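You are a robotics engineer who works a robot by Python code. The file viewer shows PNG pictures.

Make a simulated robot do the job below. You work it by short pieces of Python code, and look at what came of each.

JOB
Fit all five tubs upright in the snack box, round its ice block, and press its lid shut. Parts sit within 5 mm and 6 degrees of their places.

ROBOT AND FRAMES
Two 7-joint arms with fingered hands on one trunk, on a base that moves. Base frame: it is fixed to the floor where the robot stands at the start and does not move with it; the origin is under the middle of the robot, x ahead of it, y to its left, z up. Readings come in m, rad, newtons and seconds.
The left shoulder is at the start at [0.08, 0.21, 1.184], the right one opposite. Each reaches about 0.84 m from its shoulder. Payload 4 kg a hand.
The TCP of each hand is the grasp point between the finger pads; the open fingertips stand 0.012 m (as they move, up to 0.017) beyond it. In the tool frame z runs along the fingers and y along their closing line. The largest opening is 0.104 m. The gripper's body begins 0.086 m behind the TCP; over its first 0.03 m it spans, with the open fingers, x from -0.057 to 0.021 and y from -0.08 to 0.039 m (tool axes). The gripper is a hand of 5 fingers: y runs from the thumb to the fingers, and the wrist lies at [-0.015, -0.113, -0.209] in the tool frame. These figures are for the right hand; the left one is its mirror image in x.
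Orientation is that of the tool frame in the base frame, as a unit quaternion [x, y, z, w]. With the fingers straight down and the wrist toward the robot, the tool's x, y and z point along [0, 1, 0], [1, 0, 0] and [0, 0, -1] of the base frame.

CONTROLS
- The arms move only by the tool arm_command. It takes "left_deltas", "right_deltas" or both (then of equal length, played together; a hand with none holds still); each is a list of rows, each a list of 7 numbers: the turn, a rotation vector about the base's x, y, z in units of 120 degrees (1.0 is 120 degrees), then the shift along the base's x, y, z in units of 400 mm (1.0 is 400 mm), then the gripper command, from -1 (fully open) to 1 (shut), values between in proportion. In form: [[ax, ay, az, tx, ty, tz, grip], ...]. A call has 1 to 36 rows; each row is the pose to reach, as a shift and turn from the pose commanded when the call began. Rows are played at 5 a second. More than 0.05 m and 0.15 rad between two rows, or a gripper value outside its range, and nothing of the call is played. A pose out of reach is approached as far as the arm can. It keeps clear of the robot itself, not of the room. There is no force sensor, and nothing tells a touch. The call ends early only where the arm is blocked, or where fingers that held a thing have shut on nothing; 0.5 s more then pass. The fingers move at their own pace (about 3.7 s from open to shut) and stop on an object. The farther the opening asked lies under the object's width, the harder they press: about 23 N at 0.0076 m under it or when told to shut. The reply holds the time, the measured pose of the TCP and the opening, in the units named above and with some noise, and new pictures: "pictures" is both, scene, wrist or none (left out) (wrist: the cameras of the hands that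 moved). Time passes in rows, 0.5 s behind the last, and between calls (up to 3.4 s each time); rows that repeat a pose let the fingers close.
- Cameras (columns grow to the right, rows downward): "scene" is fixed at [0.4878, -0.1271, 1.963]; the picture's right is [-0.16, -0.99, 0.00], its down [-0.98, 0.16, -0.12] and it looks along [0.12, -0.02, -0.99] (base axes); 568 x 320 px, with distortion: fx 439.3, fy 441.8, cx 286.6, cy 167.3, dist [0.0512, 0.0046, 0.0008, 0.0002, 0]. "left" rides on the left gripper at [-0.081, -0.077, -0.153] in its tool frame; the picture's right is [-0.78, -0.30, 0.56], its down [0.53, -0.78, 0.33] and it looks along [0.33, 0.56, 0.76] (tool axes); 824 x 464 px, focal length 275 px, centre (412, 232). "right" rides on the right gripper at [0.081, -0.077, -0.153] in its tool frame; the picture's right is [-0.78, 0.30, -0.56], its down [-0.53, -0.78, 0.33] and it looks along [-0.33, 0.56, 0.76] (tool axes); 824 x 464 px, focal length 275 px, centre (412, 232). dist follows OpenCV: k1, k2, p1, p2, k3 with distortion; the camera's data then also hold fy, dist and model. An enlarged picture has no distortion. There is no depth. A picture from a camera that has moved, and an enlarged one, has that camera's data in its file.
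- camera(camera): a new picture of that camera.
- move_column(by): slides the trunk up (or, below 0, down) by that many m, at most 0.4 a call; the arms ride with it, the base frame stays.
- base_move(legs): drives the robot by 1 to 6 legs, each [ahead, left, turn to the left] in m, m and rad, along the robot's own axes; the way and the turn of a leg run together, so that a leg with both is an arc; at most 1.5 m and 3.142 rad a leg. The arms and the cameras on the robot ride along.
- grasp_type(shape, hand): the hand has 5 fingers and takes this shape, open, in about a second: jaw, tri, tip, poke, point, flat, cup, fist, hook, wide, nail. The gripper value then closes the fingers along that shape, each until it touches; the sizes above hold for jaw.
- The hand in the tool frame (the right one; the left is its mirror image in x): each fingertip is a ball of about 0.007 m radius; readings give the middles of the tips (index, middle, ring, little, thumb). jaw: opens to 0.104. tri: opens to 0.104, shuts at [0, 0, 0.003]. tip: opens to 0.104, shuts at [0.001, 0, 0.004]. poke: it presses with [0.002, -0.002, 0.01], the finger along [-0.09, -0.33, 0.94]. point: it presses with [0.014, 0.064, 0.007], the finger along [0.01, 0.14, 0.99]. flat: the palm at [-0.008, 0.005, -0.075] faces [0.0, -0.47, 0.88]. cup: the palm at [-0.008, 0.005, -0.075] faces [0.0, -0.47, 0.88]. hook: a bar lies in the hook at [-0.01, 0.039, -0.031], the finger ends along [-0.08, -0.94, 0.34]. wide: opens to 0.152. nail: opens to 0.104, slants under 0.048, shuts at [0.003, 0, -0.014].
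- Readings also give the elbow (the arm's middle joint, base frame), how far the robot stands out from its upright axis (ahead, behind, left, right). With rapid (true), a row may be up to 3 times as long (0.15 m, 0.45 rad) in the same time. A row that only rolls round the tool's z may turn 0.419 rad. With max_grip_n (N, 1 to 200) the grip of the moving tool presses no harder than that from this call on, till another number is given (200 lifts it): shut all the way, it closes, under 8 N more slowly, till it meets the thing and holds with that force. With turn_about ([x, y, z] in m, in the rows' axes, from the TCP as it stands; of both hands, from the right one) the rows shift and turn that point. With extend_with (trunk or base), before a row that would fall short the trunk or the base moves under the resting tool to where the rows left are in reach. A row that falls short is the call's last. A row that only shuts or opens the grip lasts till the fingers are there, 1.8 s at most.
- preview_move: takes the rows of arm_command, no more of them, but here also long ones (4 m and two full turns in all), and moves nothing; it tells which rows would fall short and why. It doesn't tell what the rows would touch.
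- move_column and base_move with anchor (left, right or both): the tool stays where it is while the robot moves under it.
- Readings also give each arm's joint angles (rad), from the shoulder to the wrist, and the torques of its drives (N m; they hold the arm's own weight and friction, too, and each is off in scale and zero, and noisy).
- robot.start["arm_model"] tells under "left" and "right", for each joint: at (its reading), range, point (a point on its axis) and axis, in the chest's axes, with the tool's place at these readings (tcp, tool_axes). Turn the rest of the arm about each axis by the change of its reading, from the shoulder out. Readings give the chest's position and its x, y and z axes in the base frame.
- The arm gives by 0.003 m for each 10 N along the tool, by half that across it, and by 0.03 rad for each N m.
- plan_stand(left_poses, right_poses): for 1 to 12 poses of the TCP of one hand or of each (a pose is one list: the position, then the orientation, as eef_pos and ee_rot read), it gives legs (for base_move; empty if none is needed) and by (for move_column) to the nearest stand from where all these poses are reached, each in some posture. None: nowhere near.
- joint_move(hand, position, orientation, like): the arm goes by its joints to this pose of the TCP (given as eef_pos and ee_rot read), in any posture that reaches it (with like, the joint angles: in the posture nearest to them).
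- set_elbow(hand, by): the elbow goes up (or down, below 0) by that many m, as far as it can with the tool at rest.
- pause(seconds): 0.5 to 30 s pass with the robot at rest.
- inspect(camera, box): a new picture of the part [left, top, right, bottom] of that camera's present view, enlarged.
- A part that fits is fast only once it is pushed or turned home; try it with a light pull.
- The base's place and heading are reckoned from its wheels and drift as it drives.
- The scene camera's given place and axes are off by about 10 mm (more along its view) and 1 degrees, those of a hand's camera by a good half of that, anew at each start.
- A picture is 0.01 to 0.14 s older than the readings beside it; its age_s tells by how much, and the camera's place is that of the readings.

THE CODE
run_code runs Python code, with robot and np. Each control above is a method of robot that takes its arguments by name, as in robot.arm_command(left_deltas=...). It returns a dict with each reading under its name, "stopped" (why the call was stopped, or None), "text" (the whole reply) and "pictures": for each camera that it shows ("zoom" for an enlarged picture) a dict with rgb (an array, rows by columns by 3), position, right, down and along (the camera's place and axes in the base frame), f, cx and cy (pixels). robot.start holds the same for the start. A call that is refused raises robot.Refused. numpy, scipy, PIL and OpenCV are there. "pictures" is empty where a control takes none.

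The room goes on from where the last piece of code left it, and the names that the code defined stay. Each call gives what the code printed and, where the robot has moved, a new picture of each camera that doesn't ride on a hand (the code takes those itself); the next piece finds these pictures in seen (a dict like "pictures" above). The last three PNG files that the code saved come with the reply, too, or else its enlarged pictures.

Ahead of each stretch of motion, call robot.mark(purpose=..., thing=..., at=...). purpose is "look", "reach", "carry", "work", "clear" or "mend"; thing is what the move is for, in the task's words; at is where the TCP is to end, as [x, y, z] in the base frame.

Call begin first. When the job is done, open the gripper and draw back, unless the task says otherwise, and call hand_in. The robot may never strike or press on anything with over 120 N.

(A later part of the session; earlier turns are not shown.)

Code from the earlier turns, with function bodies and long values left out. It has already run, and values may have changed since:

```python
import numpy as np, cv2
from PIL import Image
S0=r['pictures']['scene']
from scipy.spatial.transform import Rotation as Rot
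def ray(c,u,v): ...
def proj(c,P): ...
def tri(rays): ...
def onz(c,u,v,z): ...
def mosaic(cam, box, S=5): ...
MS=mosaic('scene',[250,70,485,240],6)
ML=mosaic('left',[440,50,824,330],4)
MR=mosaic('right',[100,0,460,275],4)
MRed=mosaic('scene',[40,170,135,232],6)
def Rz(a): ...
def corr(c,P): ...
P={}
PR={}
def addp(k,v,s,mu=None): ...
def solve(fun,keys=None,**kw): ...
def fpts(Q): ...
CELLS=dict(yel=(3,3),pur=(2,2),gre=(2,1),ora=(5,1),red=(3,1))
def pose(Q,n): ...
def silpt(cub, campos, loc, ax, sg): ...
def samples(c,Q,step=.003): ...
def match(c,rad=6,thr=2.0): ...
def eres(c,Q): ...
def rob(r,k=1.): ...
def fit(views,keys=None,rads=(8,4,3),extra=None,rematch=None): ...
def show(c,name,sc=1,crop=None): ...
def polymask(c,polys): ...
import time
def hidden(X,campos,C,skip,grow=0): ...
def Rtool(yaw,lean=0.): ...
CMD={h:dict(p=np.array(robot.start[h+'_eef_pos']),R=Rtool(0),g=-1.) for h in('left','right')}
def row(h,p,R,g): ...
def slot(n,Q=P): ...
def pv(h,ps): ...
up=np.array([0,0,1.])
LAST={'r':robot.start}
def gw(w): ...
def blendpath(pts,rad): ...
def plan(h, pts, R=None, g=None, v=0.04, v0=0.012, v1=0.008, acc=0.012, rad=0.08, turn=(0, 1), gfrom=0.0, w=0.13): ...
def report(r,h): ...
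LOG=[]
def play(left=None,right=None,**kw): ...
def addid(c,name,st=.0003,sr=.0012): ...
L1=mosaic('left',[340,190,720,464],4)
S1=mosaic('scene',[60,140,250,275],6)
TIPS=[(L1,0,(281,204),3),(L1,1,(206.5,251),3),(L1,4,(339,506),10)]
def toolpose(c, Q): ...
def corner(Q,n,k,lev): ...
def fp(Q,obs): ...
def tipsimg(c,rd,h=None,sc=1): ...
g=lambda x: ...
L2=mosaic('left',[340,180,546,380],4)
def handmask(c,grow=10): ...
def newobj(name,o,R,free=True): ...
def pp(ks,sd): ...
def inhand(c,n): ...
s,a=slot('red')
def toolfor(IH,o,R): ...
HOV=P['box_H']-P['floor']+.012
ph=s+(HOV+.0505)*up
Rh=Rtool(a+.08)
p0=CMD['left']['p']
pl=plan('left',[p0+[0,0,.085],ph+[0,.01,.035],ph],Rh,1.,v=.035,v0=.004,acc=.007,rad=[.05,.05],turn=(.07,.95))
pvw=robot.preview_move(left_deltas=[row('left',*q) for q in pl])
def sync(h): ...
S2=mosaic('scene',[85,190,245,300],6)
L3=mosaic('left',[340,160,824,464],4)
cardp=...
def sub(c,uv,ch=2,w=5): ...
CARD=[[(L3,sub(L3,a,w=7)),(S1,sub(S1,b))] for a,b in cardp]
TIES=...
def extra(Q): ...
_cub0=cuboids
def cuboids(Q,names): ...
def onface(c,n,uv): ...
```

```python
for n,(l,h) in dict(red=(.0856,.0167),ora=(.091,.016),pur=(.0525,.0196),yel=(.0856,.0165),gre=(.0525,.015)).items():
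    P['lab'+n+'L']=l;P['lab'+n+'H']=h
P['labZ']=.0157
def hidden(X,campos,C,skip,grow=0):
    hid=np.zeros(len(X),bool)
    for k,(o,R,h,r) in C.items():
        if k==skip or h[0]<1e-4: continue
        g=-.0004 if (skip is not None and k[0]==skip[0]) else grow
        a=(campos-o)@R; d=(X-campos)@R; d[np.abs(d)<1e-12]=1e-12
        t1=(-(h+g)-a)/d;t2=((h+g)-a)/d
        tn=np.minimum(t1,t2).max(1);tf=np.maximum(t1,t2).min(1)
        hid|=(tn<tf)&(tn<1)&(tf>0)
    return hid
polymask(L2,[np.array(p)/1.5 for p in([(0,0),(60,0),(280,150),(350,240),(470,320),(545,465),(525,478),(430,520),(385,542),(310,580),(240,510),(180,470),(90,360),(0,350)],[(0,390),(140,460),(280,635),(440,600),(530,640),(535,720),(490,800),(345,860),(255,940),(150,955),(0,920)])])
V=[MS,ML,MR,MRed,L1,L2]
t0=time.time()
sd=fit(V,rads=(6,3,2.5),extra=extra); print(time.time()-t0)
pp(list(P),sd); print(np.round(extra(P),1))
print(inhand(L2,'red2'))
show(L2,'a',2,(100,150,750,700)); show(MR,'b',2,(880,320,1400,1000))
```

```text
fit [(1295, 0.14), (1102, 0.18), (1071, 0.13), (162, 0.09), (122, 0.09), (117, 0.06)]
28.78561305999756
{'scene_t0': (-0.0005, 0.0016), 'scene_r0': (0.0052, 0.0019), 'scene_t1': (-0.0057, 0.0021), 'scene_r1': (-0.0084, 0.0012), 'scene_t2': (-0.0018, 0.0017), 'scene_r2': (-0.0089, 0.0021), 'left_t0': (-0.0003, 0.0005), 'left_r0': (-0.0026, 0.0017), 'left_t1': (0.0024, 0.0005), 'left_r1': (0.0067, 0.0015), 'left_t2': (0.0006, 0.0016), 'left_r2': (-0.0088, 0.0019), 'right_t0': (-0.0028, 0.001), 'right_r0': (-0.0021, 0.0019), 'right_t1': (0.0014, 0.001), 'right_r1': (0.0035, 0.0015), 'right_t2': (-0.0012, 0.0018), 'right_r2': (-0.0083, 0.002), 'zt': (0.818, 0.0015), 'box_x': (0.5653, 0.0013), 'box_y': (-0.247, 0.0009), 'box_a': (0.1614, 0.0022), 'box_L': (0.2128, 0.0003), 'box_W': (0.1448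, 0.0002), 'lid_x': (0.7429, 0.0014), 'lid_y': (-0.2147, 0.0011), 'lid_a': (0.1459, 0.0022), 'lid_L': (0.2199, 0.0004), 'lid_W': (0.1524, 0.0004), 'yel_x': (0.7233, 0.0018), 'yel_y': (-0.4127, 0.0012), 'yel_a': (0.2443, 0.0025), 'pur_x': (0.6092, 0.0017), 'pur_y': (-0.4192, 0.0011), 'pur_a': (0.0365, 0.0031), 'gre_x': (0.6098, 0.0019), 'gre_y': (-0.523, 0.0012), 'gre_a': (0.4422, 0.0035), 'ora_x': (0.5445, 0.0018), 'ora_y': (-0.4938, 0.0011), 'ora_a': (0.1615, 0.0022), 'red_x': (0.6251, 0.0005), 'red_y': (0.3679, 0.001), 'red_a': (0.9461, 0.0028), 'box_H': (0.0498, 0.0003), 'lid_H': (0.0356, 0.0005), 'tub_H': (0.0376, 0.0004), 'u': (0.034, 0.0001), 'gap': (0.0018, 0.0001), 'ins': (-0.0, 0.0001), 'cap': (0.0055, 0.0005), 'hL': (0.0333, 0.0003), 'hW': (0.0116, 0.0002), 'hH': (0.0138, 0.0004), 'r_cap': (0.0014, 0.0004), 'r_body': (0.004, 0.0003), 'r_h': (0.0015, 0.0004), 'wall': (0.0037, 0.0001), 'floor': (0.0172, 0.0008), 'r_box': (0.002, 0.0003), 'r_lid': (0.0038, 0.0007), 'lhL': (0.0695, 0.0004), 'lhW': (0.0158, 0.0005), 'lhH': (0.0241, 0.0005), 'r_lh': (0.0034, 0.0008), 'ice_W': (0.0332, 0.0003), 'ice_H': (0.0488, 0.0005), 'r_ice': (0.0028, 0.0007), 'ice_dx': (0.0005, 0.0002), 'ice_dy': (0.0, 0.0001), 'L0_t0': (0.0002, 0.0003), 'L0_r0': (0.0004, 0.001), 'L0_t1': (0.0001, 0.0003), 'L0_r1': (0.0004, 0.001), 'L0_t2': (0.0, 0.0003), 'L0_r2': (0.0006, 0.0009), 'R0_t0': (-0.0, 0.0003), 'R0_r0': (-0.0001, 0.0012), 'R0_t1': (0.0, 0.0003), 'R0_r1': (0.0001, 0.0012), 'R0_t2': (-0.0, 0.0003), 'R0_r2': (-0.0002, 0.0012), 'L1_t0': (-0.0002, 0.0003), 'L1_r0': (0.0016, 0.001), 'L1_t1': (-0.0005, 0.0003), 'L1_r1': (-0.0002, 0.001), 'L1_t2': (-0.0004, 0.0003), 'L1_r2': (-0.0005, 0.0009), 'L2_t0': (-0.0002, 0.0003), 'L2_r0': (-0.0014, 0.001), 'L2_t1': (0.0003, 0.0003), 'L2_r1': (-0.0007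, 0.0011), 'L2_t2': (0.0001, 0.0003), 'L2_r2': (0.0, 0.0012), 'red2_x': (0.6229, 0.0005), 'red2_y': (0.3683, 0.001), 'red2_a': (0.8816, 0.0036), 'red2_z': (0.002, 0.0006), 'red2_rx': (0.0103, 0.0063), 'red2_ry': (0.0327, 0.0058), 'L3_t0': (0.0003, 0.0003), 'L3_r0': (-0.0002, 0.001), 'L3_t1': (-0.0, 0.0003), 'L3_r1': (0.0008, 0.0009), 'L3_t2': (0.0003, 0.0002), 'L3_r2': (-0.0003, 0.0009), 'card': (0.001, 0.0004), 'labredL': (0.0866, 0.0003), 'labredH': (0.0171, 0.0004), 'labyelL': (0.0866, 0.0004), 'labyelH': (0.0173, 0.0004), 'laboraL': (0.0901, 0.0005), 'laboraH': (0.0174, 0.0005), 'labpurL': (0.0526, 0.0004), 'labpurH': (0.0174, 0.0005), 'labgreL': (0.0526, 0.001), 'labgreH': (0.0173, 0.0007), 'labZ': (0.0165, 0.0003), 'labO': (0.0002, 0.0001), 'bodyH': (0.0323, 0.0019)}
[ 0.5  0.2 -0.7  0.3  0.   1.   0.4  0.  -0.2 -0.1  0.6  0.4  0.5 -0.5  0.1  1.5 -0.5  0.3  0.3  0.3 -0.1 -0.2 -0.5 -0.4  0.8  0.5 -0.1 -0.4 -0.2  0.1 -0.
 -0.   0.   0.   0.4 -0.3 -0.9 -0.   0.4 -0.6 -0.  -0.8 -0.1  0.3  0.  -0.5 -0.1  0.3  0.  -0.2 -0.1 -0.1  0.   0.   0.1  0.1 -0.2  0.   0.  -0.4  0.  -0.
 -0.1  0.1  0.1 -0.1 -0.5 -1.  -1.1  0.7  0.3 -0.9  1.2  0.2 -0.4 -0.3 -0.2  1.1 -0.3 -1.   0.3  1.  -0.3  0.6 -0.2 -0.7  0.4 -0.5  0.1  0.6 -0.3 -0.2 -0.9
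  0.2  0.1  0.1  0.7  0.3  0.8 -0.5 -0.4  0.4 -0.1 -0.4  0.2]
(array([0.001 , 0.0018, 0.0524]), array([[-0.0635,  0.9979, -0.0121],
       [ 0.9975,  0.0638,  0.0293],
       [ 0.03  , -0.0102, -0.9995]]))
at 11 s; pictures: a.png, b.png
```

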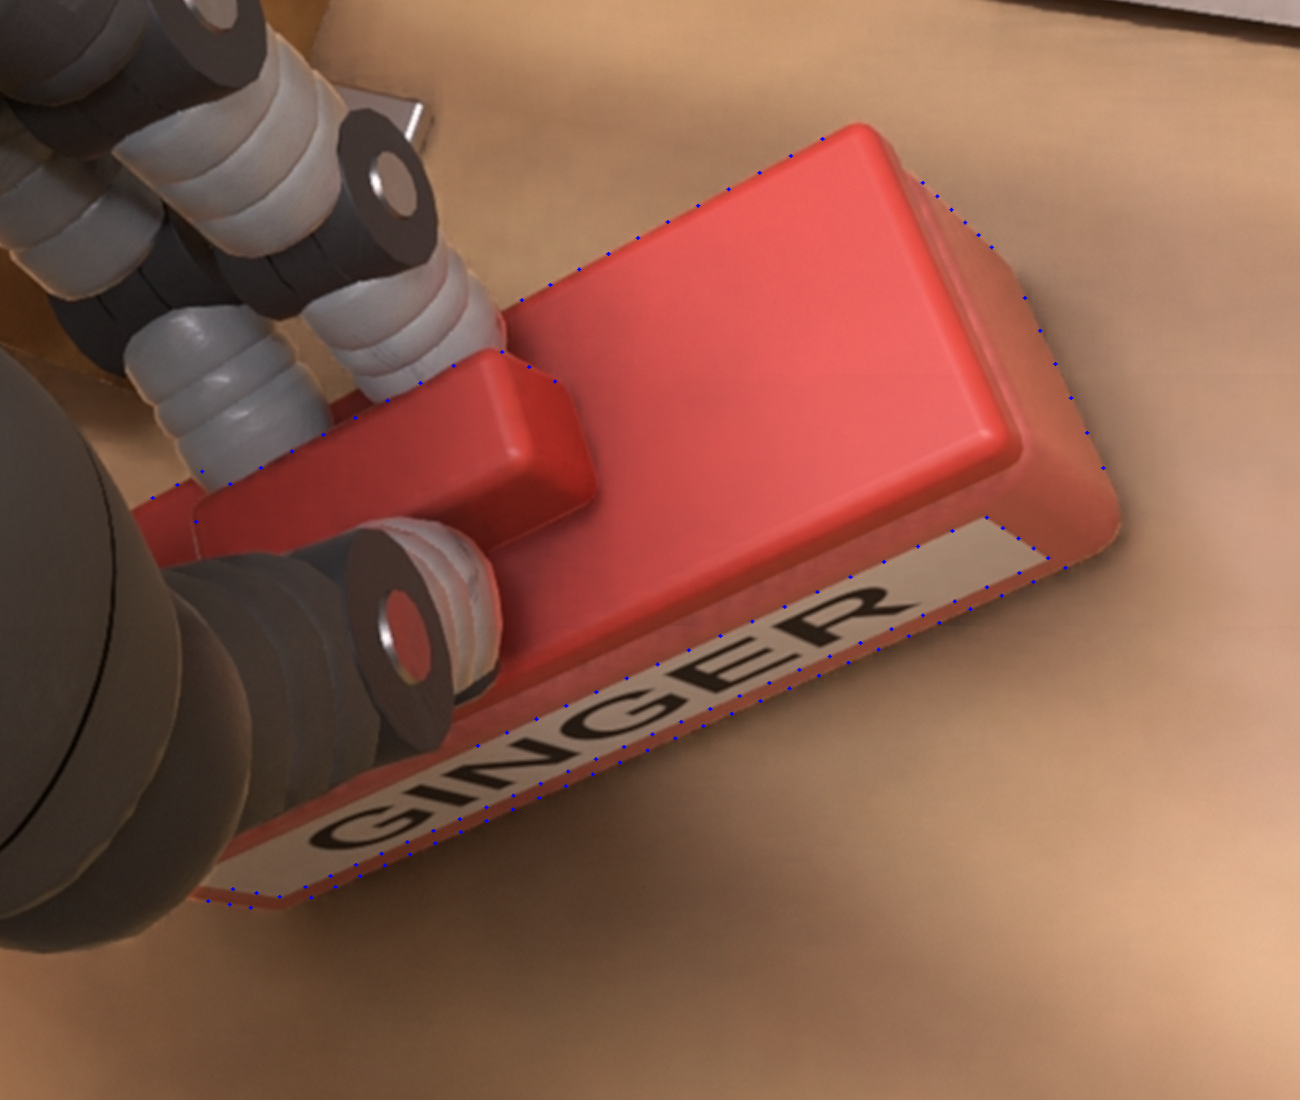

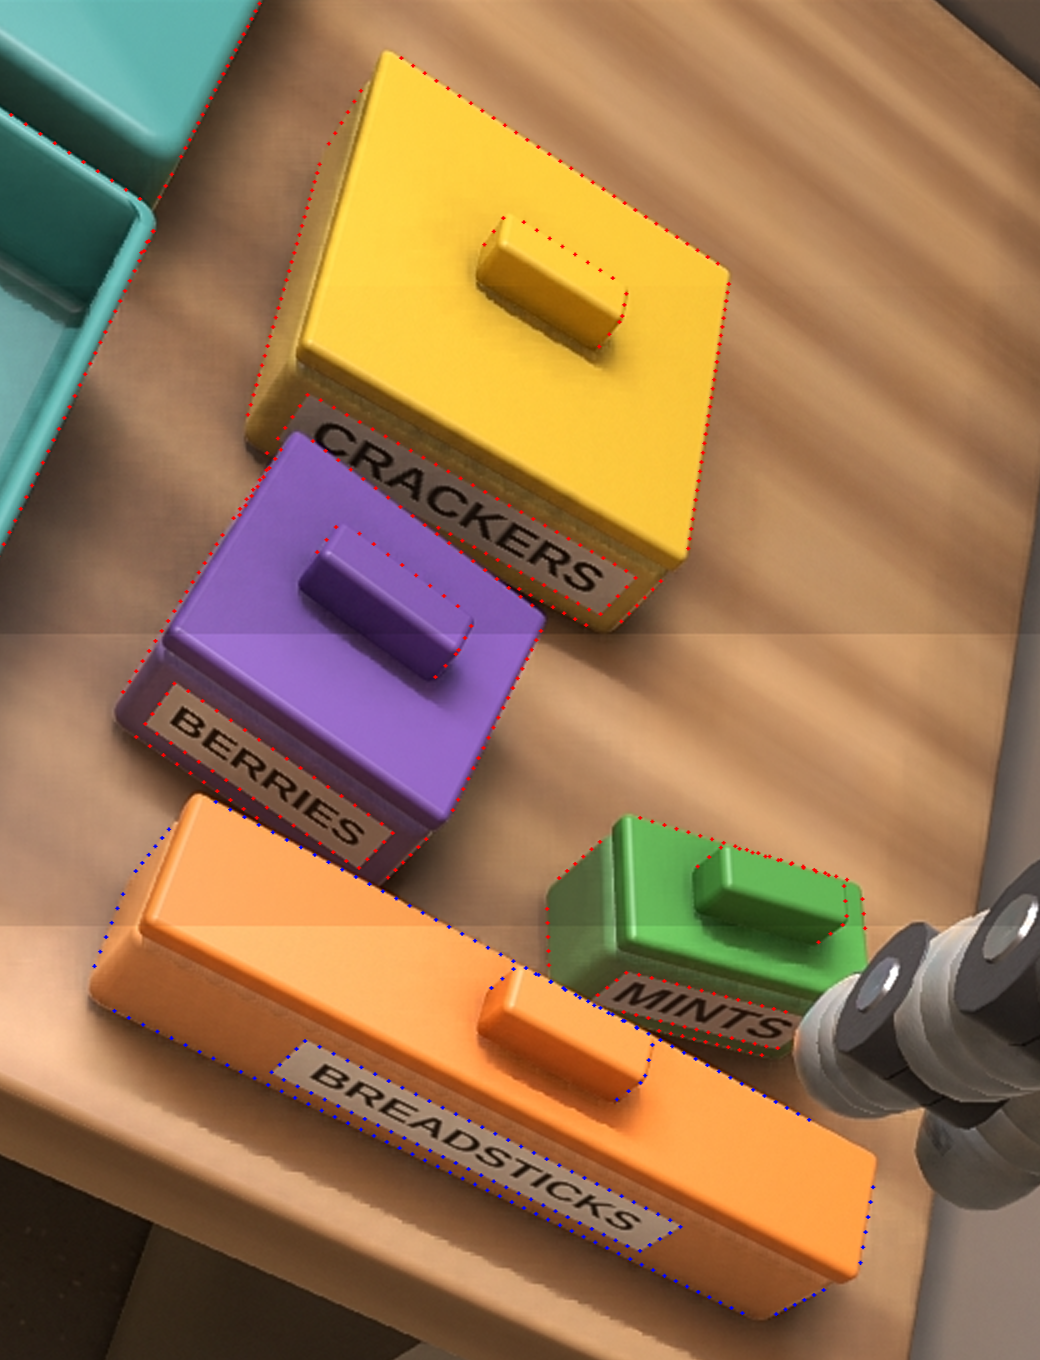

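```python
cs=corr(S2,P)
a_,b_=onz(cs,637/1.5,666/1.5,P['zt']+.0324),onz(cs,420/1.5,740/1.5,P['zt']+.0324); c_=onz(cs,638/1.5,728/1.5,P['zt']+.0324)
ya=np.arctan2((b_-c_)[1],(b_-c_)[0])-np.pi/2; print(a_,b_,c_,ya)
o=(a_+c_)/2+Rz(ya)@np.array([-P['labZ'],P['labredL']/2,0])
for k,v,s_ in[('x',o[0],.01),('y',o[1],.01),('a',ya,.1),('z',.0161,.0001),('rx',0,.0001),('ry',np.pi/2,.0001)]: addp('red3_'+k,v,s_)
S2['objs']=['red3']; polymask(S2,[np.array([(0,300),(525,500),(525,570),(480,690),(410,790),(330,850),(0,850)])/1.5])
ks=['red3_x','red3_y','red3_a']; sd=fit([S2],ks,rads=(4,2.5)); pp(ks,sd)
show(S2,'a',3,(200,300,560,600))
c1=corr(S1,P); print('ring',onz(c1,313,648,P['zt']+.007),onz(c1,313,718,P['zt']+.007)); c0=corr(S0,P)
print('rack',onz(c0,232/3,765/3,P['zt']),onz(c0,263/3,903/3,P['zt']))
o3,R3=pose(P,'red3'); ya=P['red3_a']
pg=o3+R3[:,2]*.021; pg[2]=P['zt']+.0245
Rg=Rtool(ya-np.pi/2,np.radians(30)); Ru=Rtool(ya-np.pi/2,np.radians(-60)); print(pg)
r=pv('left',[(pg+.05*up,Rg),(pg,Rg),(pg+.03*up,Rtool(ya-np.pi/2,0)),(pg+.03*up,Rtool(ya-np.pi/2,-.5)),(pg+.02*up,Ru),(pg,Ru),(pg+.08*up,Ru),(pg+.1*up,Rtool(ya)),(pg+.03*up,Rtool(ya))])
```

```text
[0.4411 0.2186 0.8504] [0.4301 0.2804 0.8504] [0.4243 0.2203 0.8504] -0.09568791403836041
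fit [(80, 0.16)]
{'red3_x': (0.4205, 0.0002), 'red3_y': (0.2641, 0.0002), 'red3_a': (-0.0986, 0.0076)}
ring [0.4967 0.3328 0.825 ] [0.4674 0.3358 0.825 ]
rack [0.4958 0.4189 0.818 ] [0.3796 0.4026 0.818 ]
[0.4414 0.262  0.8425]
left every row is in reach
left fingertips at the last pose, as now bent (base frame): [[0.443, 0.251, 0.869], [0.445, 0.269, 0.87], [0.437, 0.286, 0.931], [0.437, 0.297, 0.937], [0.438, 0.261, 0.871]]
at 11 s; pictures: scene, a.png
```

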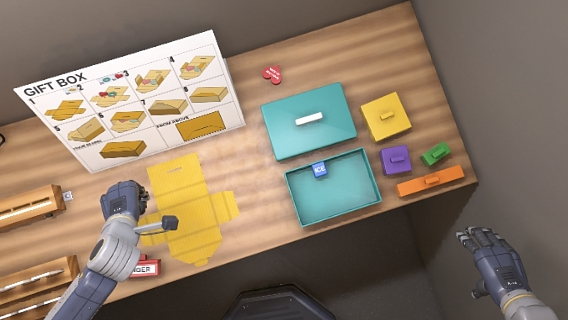

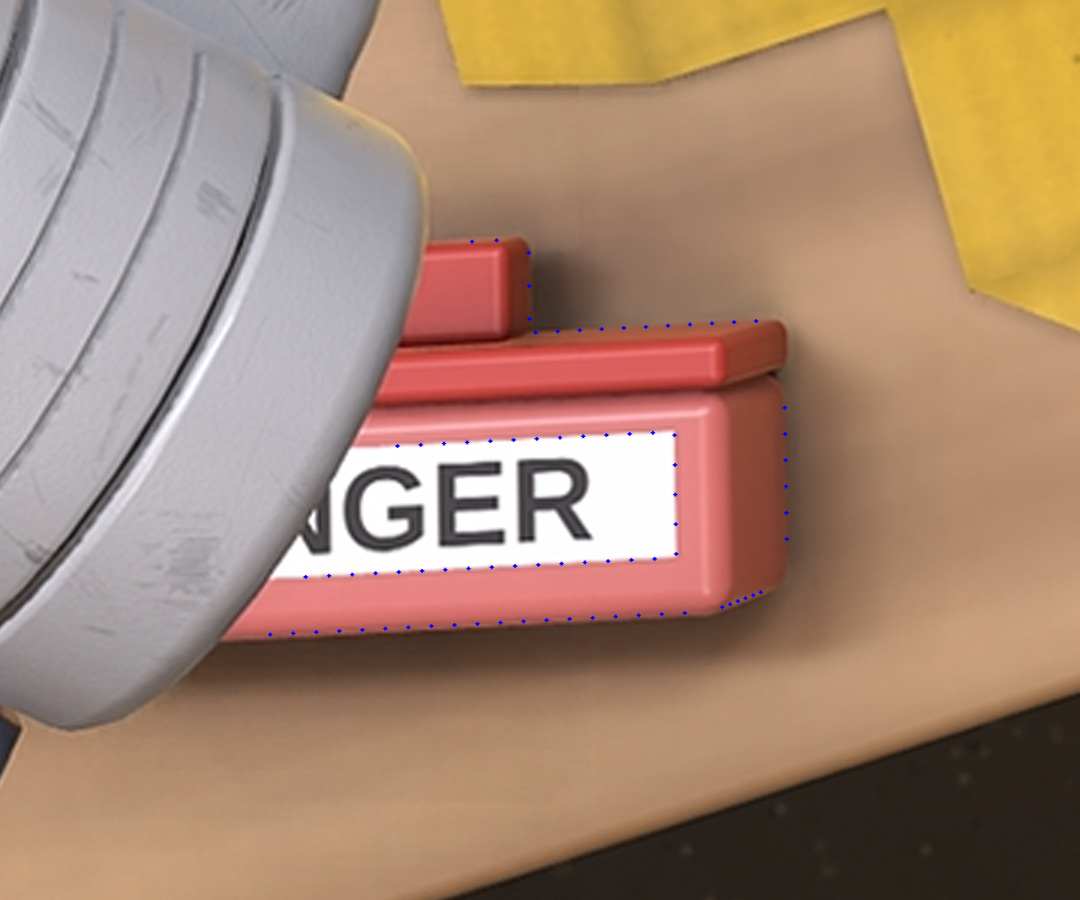

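```python
robot.mark(purpose='mend',thing='red tub (ginger) lying on its side',at=list(map(float,pg)))
r=robot.grasp_type(shape='wide',hand='left'); LAST['r']=r; CMD['left']['g']=-1.; report(r,'left')
gww=lambda w: 1-2*w/.152
r=play(left=plan('left',[pg+[.02,-.005,.09],pg+.04*up],Rg,gww(.122),turn=(0,.9)),pictures='wrist')
L4=mosaic('left',[300,0,824,464],3); addid(L4,'L4'); L4['rd']=r; L4['objs']=['red3','box','lid']
show(L4,'a'); Image.fromarray(tipsimg(L4,r)).save('b.png')
```

```text
left t 11.6 stopped None pos [0.5927, 0.1959, 0.9621] err mm [0.2 0.5 0. ] rot err [-0.0015  0.0013  0.    ] w 0.1465
  tips [[-0.0079, 0.0804, -0.0132], [0.0115, 0.0813, -0.011], [0.029, 0.0751, -0.0113], [0.0455, 0.0677, -0.0281], [0.0009, -0.0803, -0.0125]] 
  q [0.712, 1.379, -1.41, 1.566, 0.824, -1.386, 1.033] tq [0.11, 9.66, 4.6, 1.39, -0.94, 0.36, -0.03] elbow [0.2903, 0.4163, 1.1202] chest [0.0022, 0.0003, 1.1837] [0.0004, -0.0024, -0.002]
left t 15.4 stopped None pos [0.4428, 0.2609, 0.8827] err mm [ 1.4357 -1.1265  0.1722] rot err [-0.0039  0.0035 -0.0019] w 0.1223
  tips [[-0.0062, 0.0676, -0.002], [0.0104, 0.0687, -0.0016], [0.0275, 0.0678, -0.0053], [0.0423, 0.0666, -0.0255], [0.0005, -0.0681, -0.0038]] 
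  q [0.74, 1.199, -1.342, 0.871, 1.845, -1.925, -1.285] tq [0.15, 10.57, 3.28, 2.49, 0.77, -0.45, -0.02] elbow [0.2731, 0.4093, 1.0676] chest [0.0021, 0.0007, 1.1834] [0.0004, -0.0024, -0.002]
rows 17 {"left joints allow a turn about the tool's z of": [0.349, -3.84]}
at 15 s; pictures: scene, a.png, b.png
```

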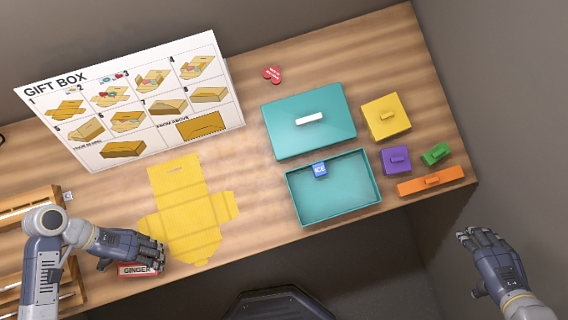

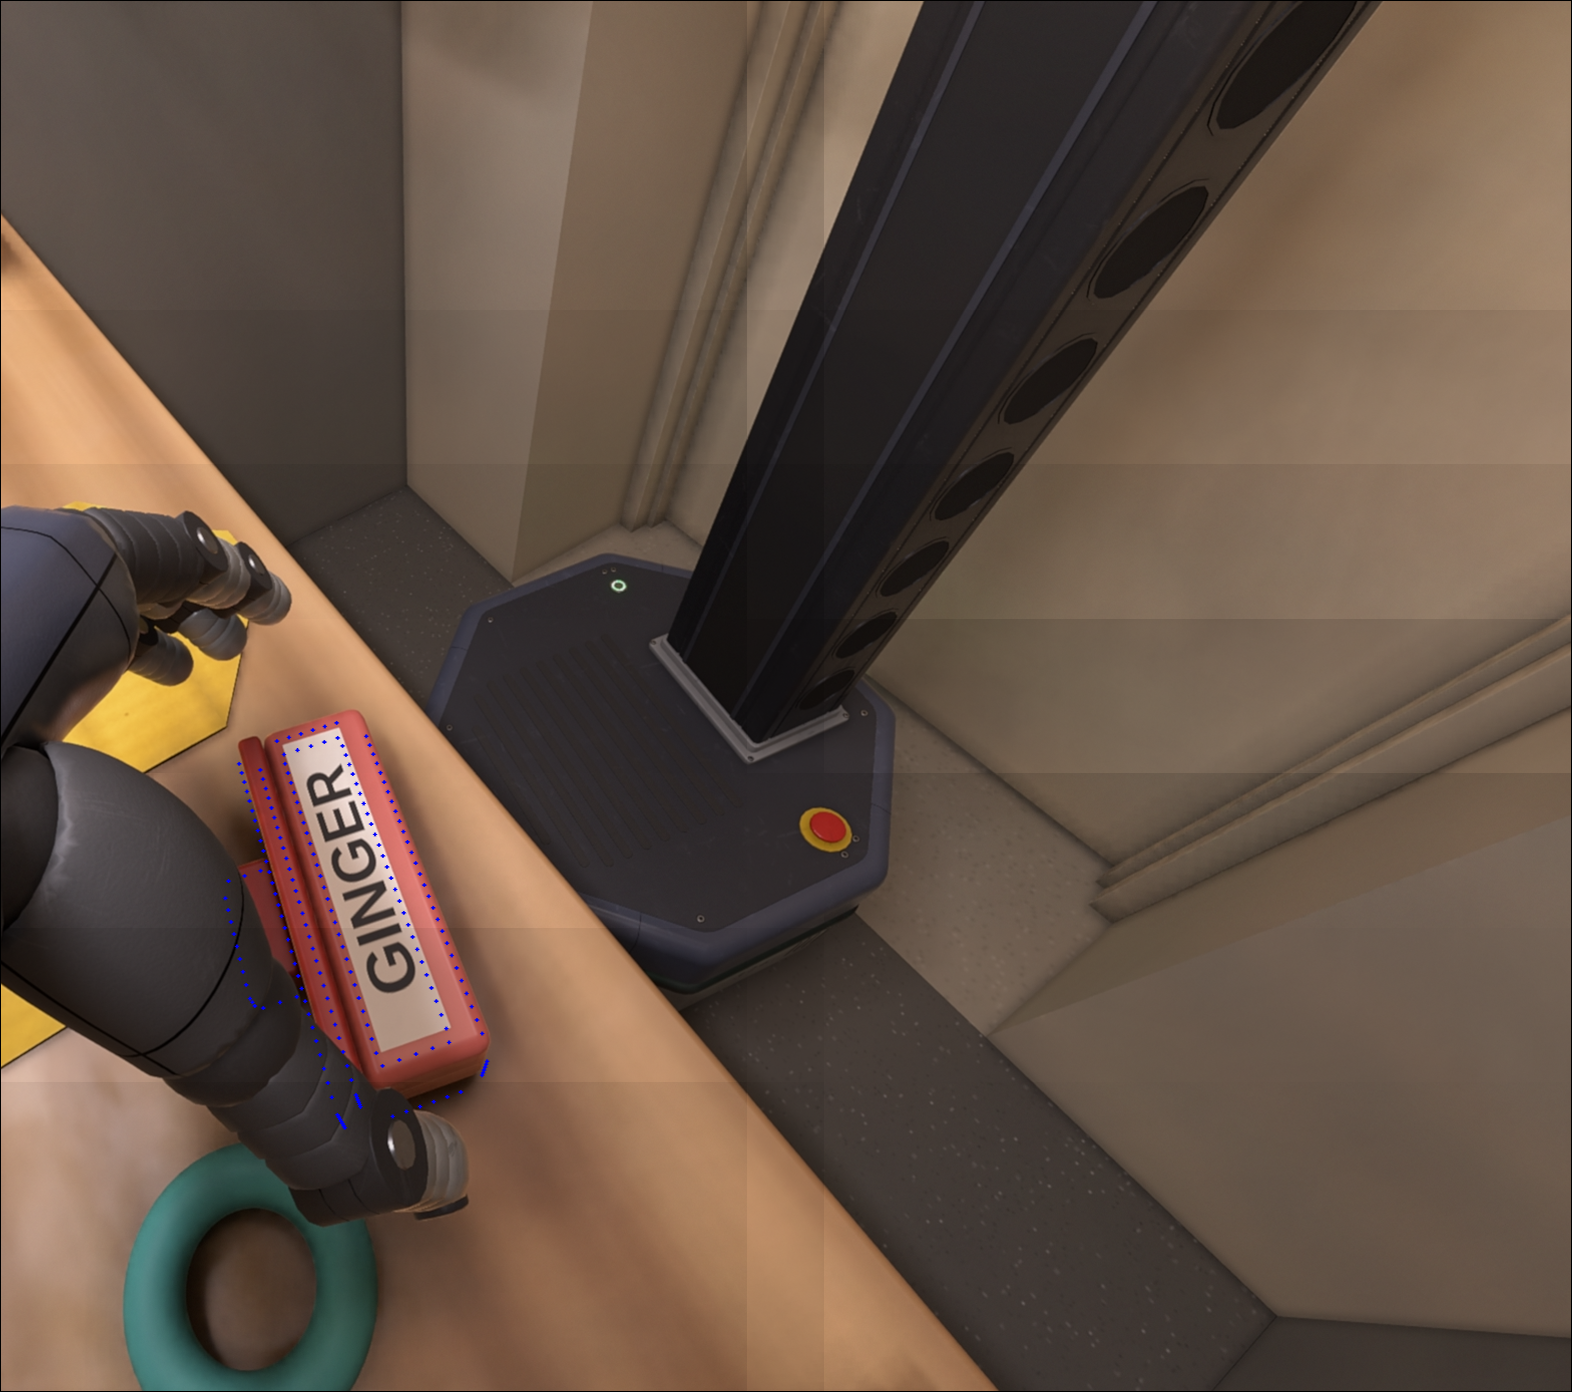

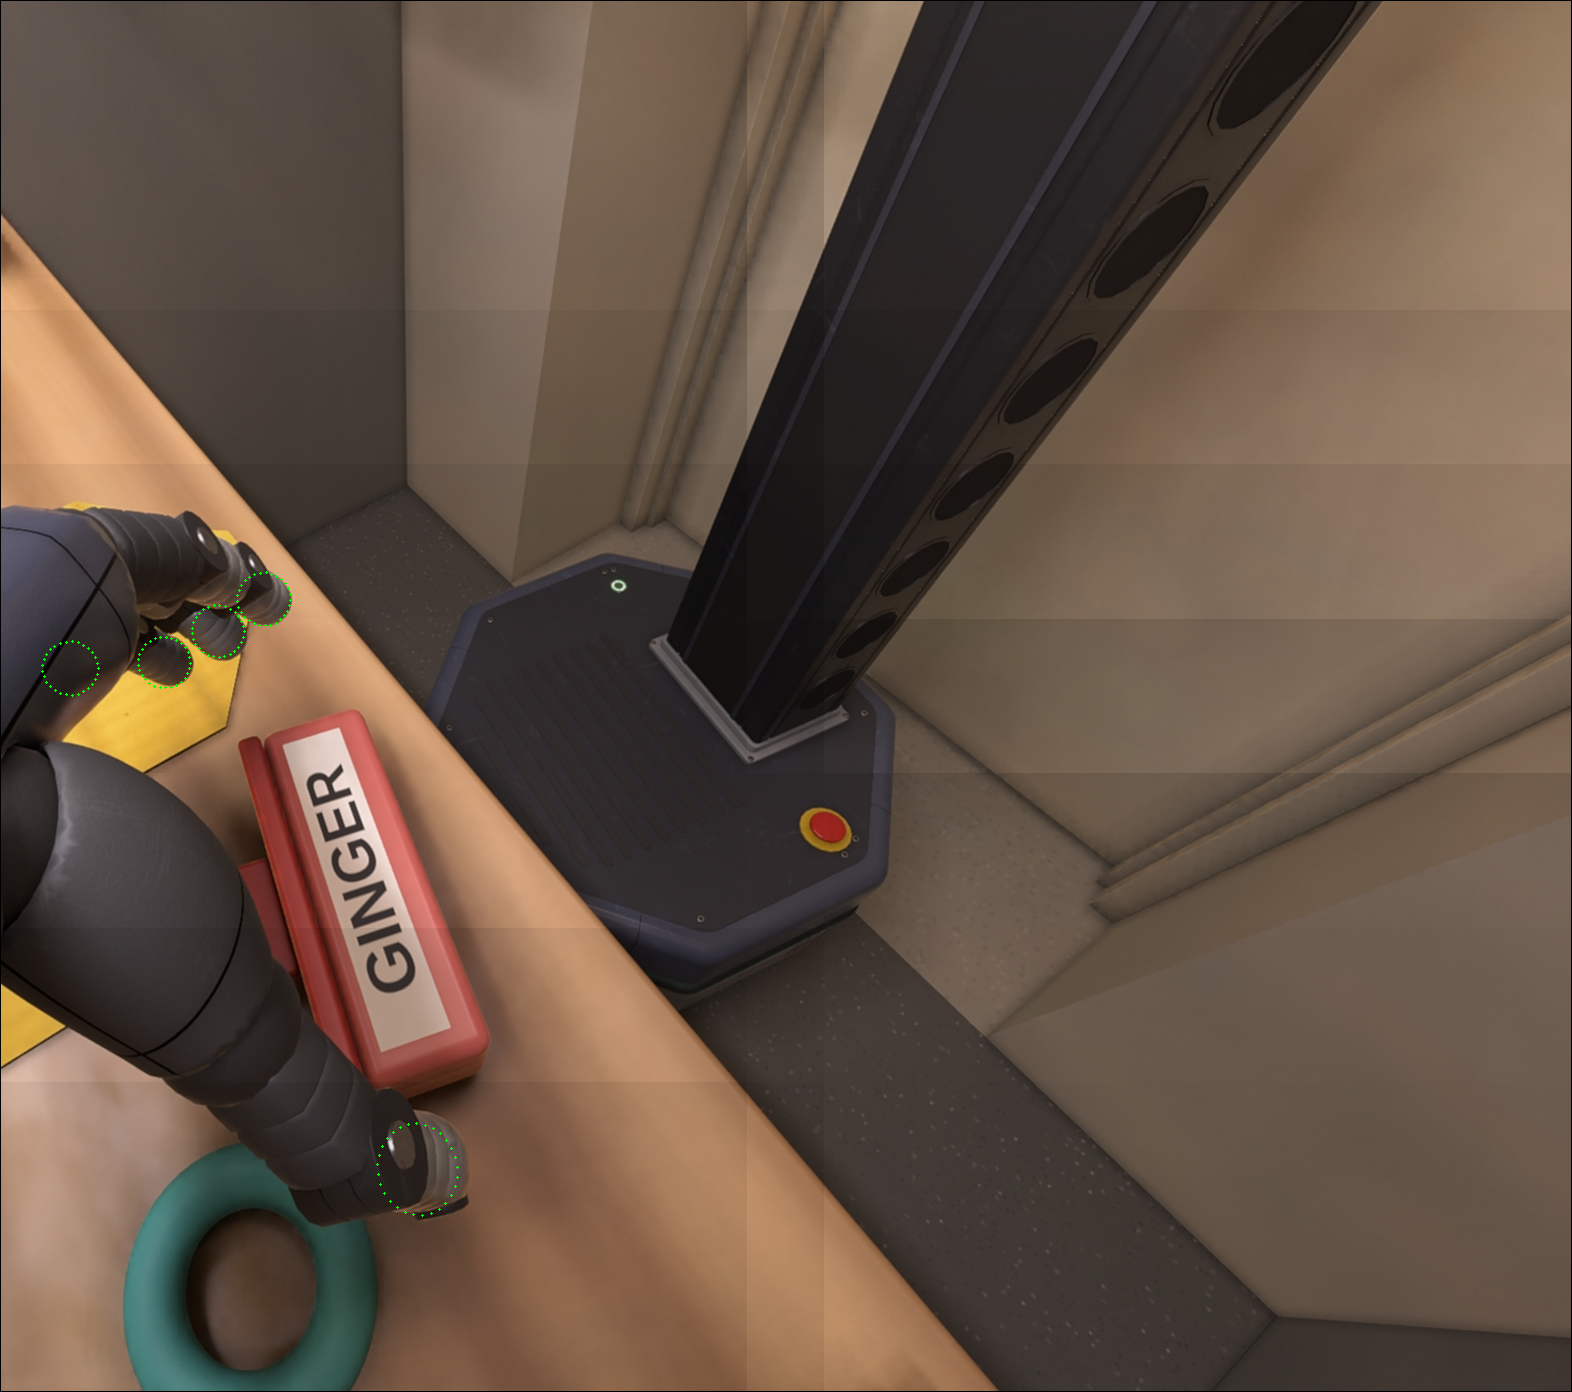

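```python
L4['objs']=['red3']; polymask(L4,[[(0,730),(100,745),(200,810),(248,880),(252,930),(300,985),(315,1030),(365,1080),(410,1085),(470,1130),(470,1230),(0,1230)]])
TIPS+=[(L4,0,(265,598),3),(L4,1,(220.5,633.5),3),(L4,2,(167,660),3)]
CARD.append([(L4,sub(L4,(226,727))),(S1,sub(S1,(673,696)))])
S3=mosaic('scene',[85,220,195,290],6); S3['objs']=['red3']
def labc(Q,c,n,d):
    o,R=pose(Q,n); t=n[:3]; W=CELLS[t][1]*Q['u']-Q['gap']
    return np.array([proj(corr(c,Q),o+R@np.array([-W/2-Q['labO'],sy*Q['lab'+t+'L']/2,Q['labZ']+sz*Q['lab'+t+'H']/2]))[0]-uv for (sy,sz),uv in d.items()]).ravel()
lc={(-1,1):(283,743),(-1,-1):(339,727),(1,-1):(451.5,1029),(1,1):(381,1052.5)}
import re
for k in P:
    if re.match(r'[LR]\d+_t',k): PR[k]=(0,.0005)
    if re.match(r'[LR]\d+_r',k): PR[k]=(0,.0018)
s,sd=solve(lambda Q:np.concatenate([rob(eres(c,Q))/1.5 for c in V+[S2]]+[extra(Q),labc(Q,L4,'red3',lc)]),max_nfev=10)
V=[MS,ML,MR,MRed,L1,L2,S2,L4]
sd=fit(V,rads=(3,),extra=extra)
pp([k for k in P if re.match(r'(scene|left|right|[LR]\d+)_|zt|u$|red|box_[xya]',k)],sd); print(np.round(extra(P)[:12],1)); print(inhand(L2,'red2'))
show(L4,'a',2,(150,550,650,1250)); Image.fromarray(tipsimg(S3,LAST['r'],'left',2.5)).save('b.png')
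```

```text
fit [(1324, 0.15), (1100, 0.2), (1065, 0.13), (162, 0.1), (122, 0.09), (117, 0.05), (80, 0.1), (156, 0.13)]
{'scene_t0': (0.0003, 0.0015), 'scene_r0': (0.0058, 0.0018), 'scene_t1': (-0.0041, 0.002), 'scene_r1': (-0.0085, 0.0012), 'scene_t2': (-0.0021, 0.0016), 'scene_r2': (-0.0074, 0.0018), 'left_t0': (-0.0004, 0.0004), 'left_r0': (-0.0018, 0.0018), 'left_t1': (0.0028, 0.0005), 'left_r1': (0.0065, 0.0017), 'left_t2': (-0.0013, 0.0008), 'left_r2': (-0.0078, 0.0018), 'right_t0': (-0.0027, 0.0012), 'right_r0': (-0.0026, 0.0021), 'right_t1': (0.0013, 0.001), 'right_r1': (0.004, 0.002), 'right_t2': (-0.0031, 0.0013), 'right_r2': (-0.0069, 0.0022), 'zt': (0.8204, 0.0008), 'box_x': (0.564, 0.001), 'box_y': (-0.2472, 0.0008), 'box_a': (0.1601, 0.0019), 'red_x': (0.6245, 0.0004), 'red_y': (0.3664, 0.0005), 'red_a': (0.945, 0.0026), 'u': (0.034, 0.0001), 'L0_t0': (0.0002, 0.0004), 'L0_r0': (0.0007, 0.0013), 'L0_t1': (0.0002, 0.0005), 'L0_r1': (0.0004, 0.0013), 'L0_t2': (0.0001, 0.0004), 'L0_r2': (0.0003, 0.0012), 'R0_t0': (-0.0, 0.0005), 'R0_r0': (-0.0002, 0.0017), 'R0_t1': (0.0, 0.0005), 'R0_r1': (0.0003, 0.0017), 'R0_t2': (-0.0, 0.0005), 'R0_r2': (-0.0005, 0.0017), 'L1_t0': (-0.0005, 0.0004), 'L1_r0': (0.0011, 0.0014), 'L1_t1': (-0.0006, 0.0004), 'L1_r1': (-0.0004, 0.0014), 'L1_t2': (-0.0008, 0.0004), 'L1_r2': (-0.0005, 0.0013), 'L2_t0': (-0.0003, 0.0004), 'L2_r0': (-0.0015, 0.0015), 'L2_t1': (0.0004, 0.0004), 'L2_r1': (-0.0011, 0.0015), 'L2_t2': (0.0001, 0.0005), 'L2_r2': (-0.0001, 0.0018), 'red2_x': (0.6222, 0.0005), 'red2_y': (0.3671, 0.0006), 'red2_a': (0.8813, 0.0037), 'red2_z': (0.0016, 0.0007), 'red2_rx': (0.0125, 0.0061), 'red2_ry': (0.0311, 0.0054), 'L3_t0': (0.0004, 0.0004), 'L3_r0': (0.0003, 0.0013), 'L3_t1': (-0.0004, 0.0004), 'L3_r1': (0.001, 0.0013), 'L3_t2':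 (0.0003, 0.0003), 'L3_r2': (-0.0003, 0.0012), 'red3_x': (0.4198, 0.0004), 'red3_y': (0.2631, 0.0004), 'red3_a': (-0.0984, 0.0032), 'red3_z': (0.0161, 0.0001), 'red3_rx': (0.0, 0.0001), 'red3_ry': (1.5708, 0.0001), 'L4_t0': (-0.0, 0.0004), 'L4_r0': (-0.0008, 0.0017), 'L4_t1': (0.0003, 0.0005), 'L4_r1': (-0.0, 0.0016), 'L4_t2': (0.0003, 0.0004), 'L4_r2': (0.0001, 0.0017)}
[ 0.8 -0.3 -0.1 -0.3  0.1  0.5  0.1  0.5 -0.2 -0.7 -0.1  0.8]
(array([0.0005, 0.0004, 0.0505]), array([[-0.0641,  0.9978, -0.0138],
       [ 0.9975,  0.0645,  0.0278],
       [ 0.0286, -0.012 , -0.9995]]))
at 15 s; pictures: a.png, b.png
```

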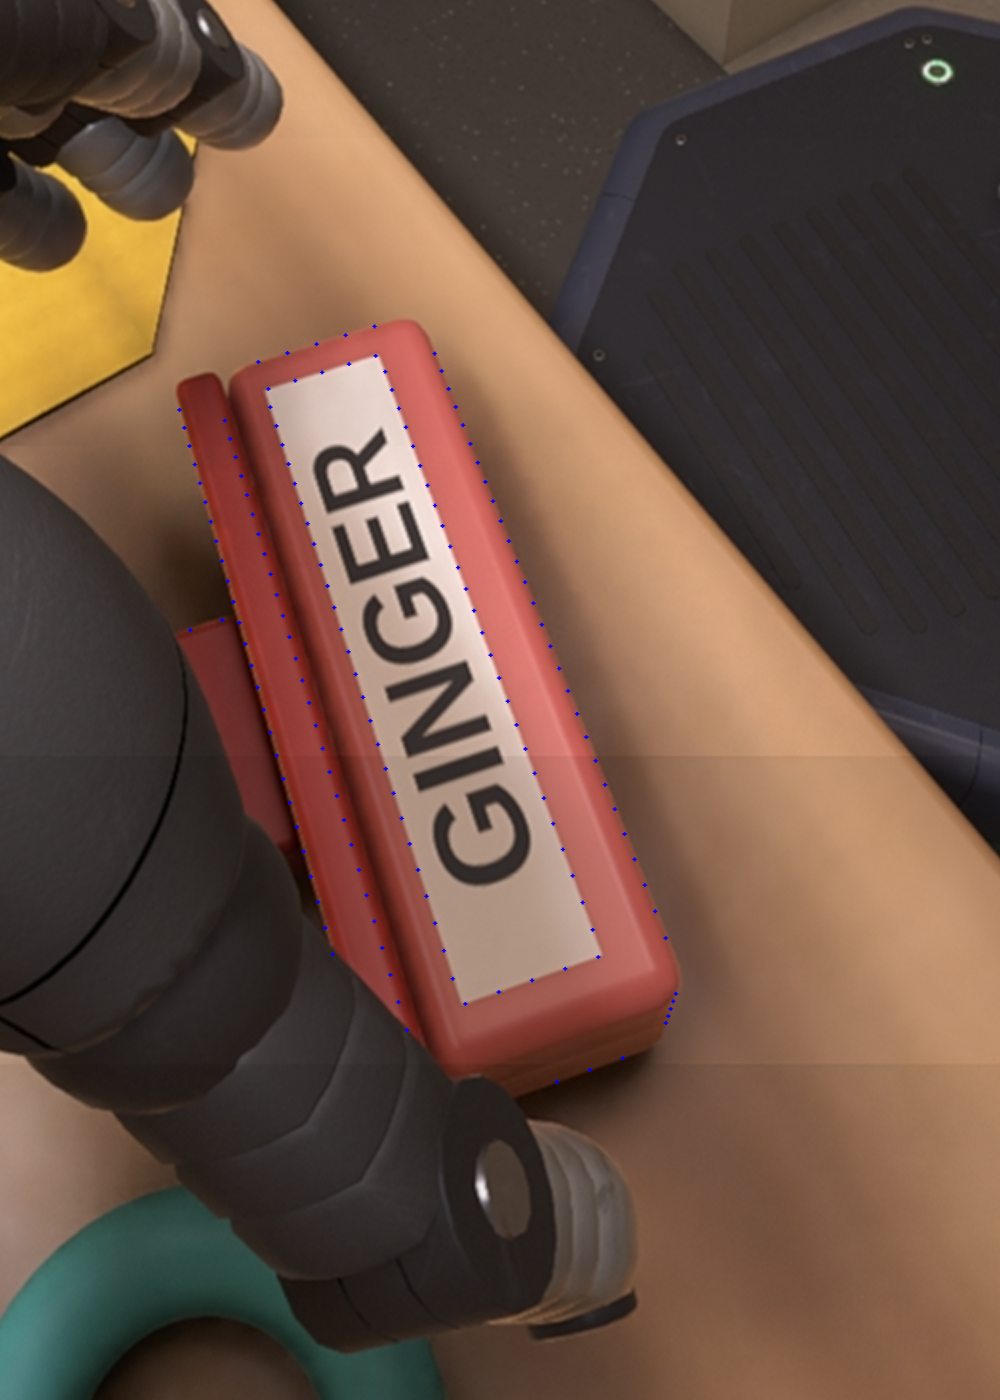

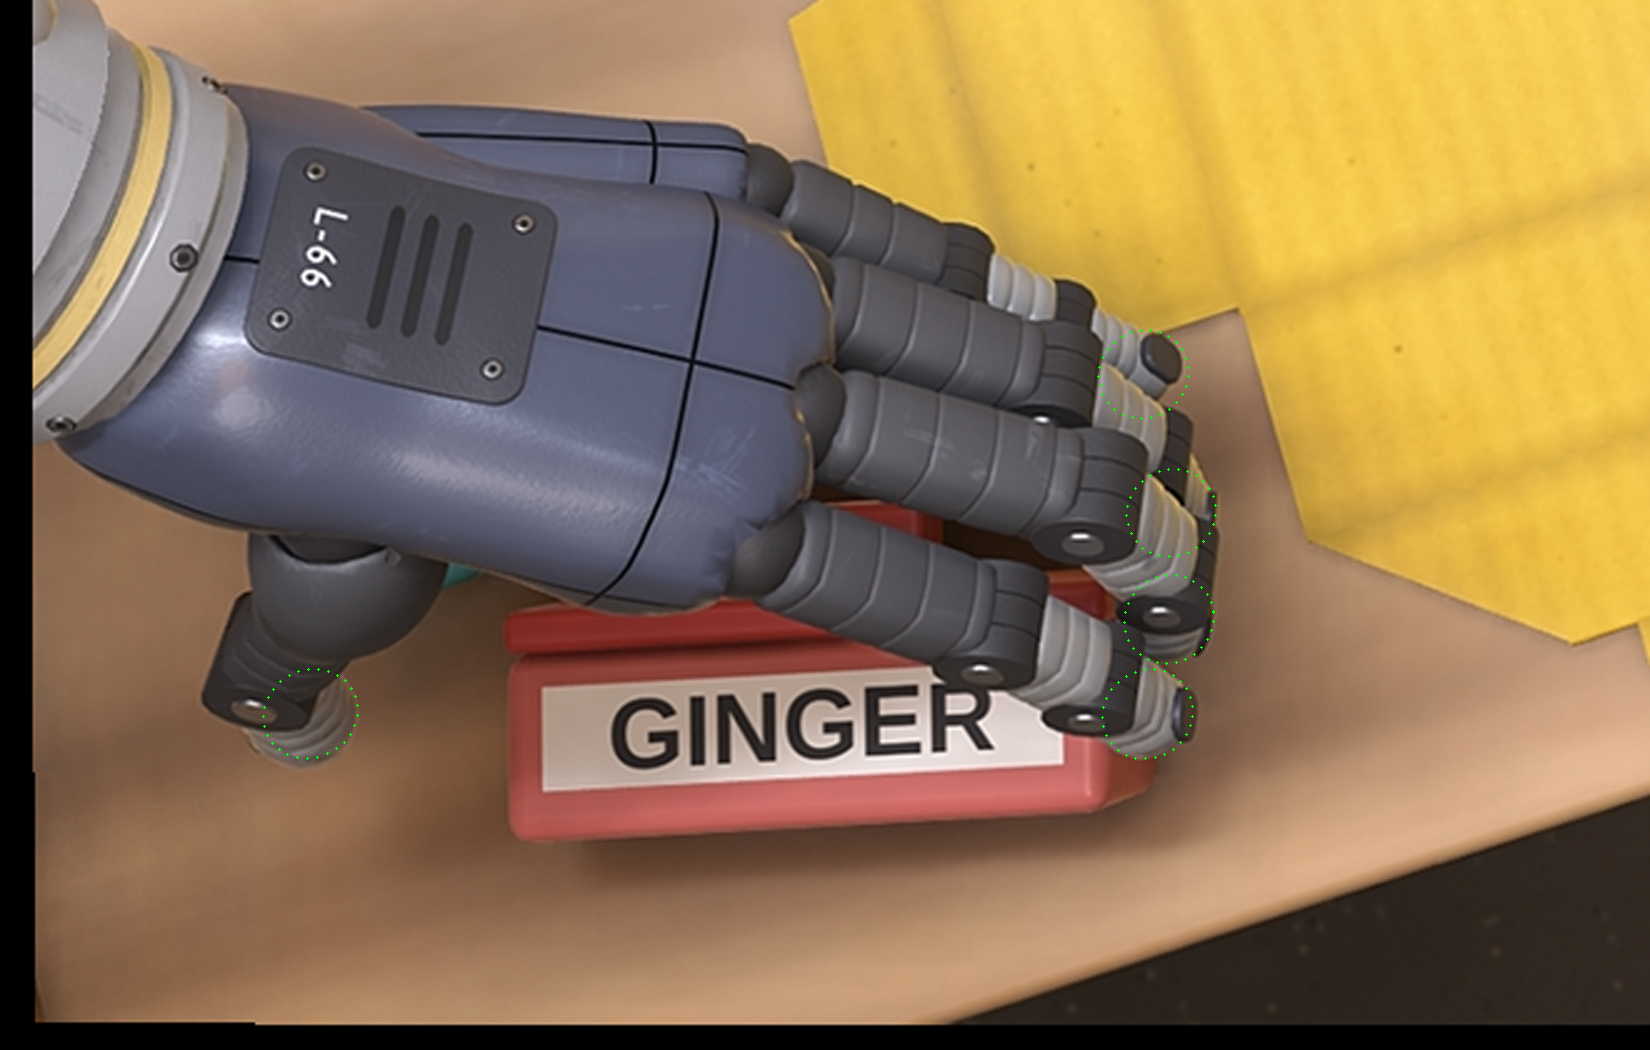

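```python
o3,R3=pose(P,'red3'); ya=P['red3_a']
pg=o3+R3[:,2]*.0205; pg[2]=P['zt']+.024
Rg=Rtool(ya-np.pi/2,np.radians(30))
robot.mark(purpose='mend',thing='red tub (ginger): grip its ends',at=list(map(float,pg)))
pl=plan('left',[pg+.02*up,pg],Rg,gww(.116),v=.016,v1=.003,acc=.006,rad=.01)
pl+=[(pg,Rg,gww(.09))]
r=play(left=pl,max_grip_n=6)
def hview(h,name,box,objs,S=4):
    c=mosaic(h,box,S); addid(c,name,.0005,.0018); c['rd']=LAST['r']; c['objs']=objs; return c
L5=hview('left','L5',[300,160,506,420],['red3'])
Image.fromarray(tipsimg(L5,r)).save('b.png'); show(L5,'a')
S4=mosaic('scene',[85,220,195,290],6); Image.fromarray(tipsimg(S4,r,'left',2)).save('c.png')
```

```text
left t 17.9 stopped None pos [0.4416, 0.259, 0.8447] err mm [ 1.3854 -2.104   0.3464] rot err [-0.0034  0.0035 -0.0001] w 0.0982
  tips [[-0.0073, 0.0585, 0.0029], [0.0109, 0.0572, 0.0042], [0.0268, 0.0515, 0.0], [0.0434, 0.0512, -0.0159], [-0.0001, -0.0564, 0.0021]] 
  q [0.717, 1.143, -1.354, 0.81, 1.794, -1.881, -1.351] tq [0.11, 10.16, 2.63, 1.93, 0.39, -0.53, -0.14] elbow [0.2675, 0.4037, 1.0566] chest [0.002, 0.0002, 1.1834] [0.0004, -0.0024, -0.002]
rows 5 {"left joints allow a turn about the tool's z of": [0.349, -3.84]}
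at 18 s; pictures: scene, b.png, a.png, c.png
```

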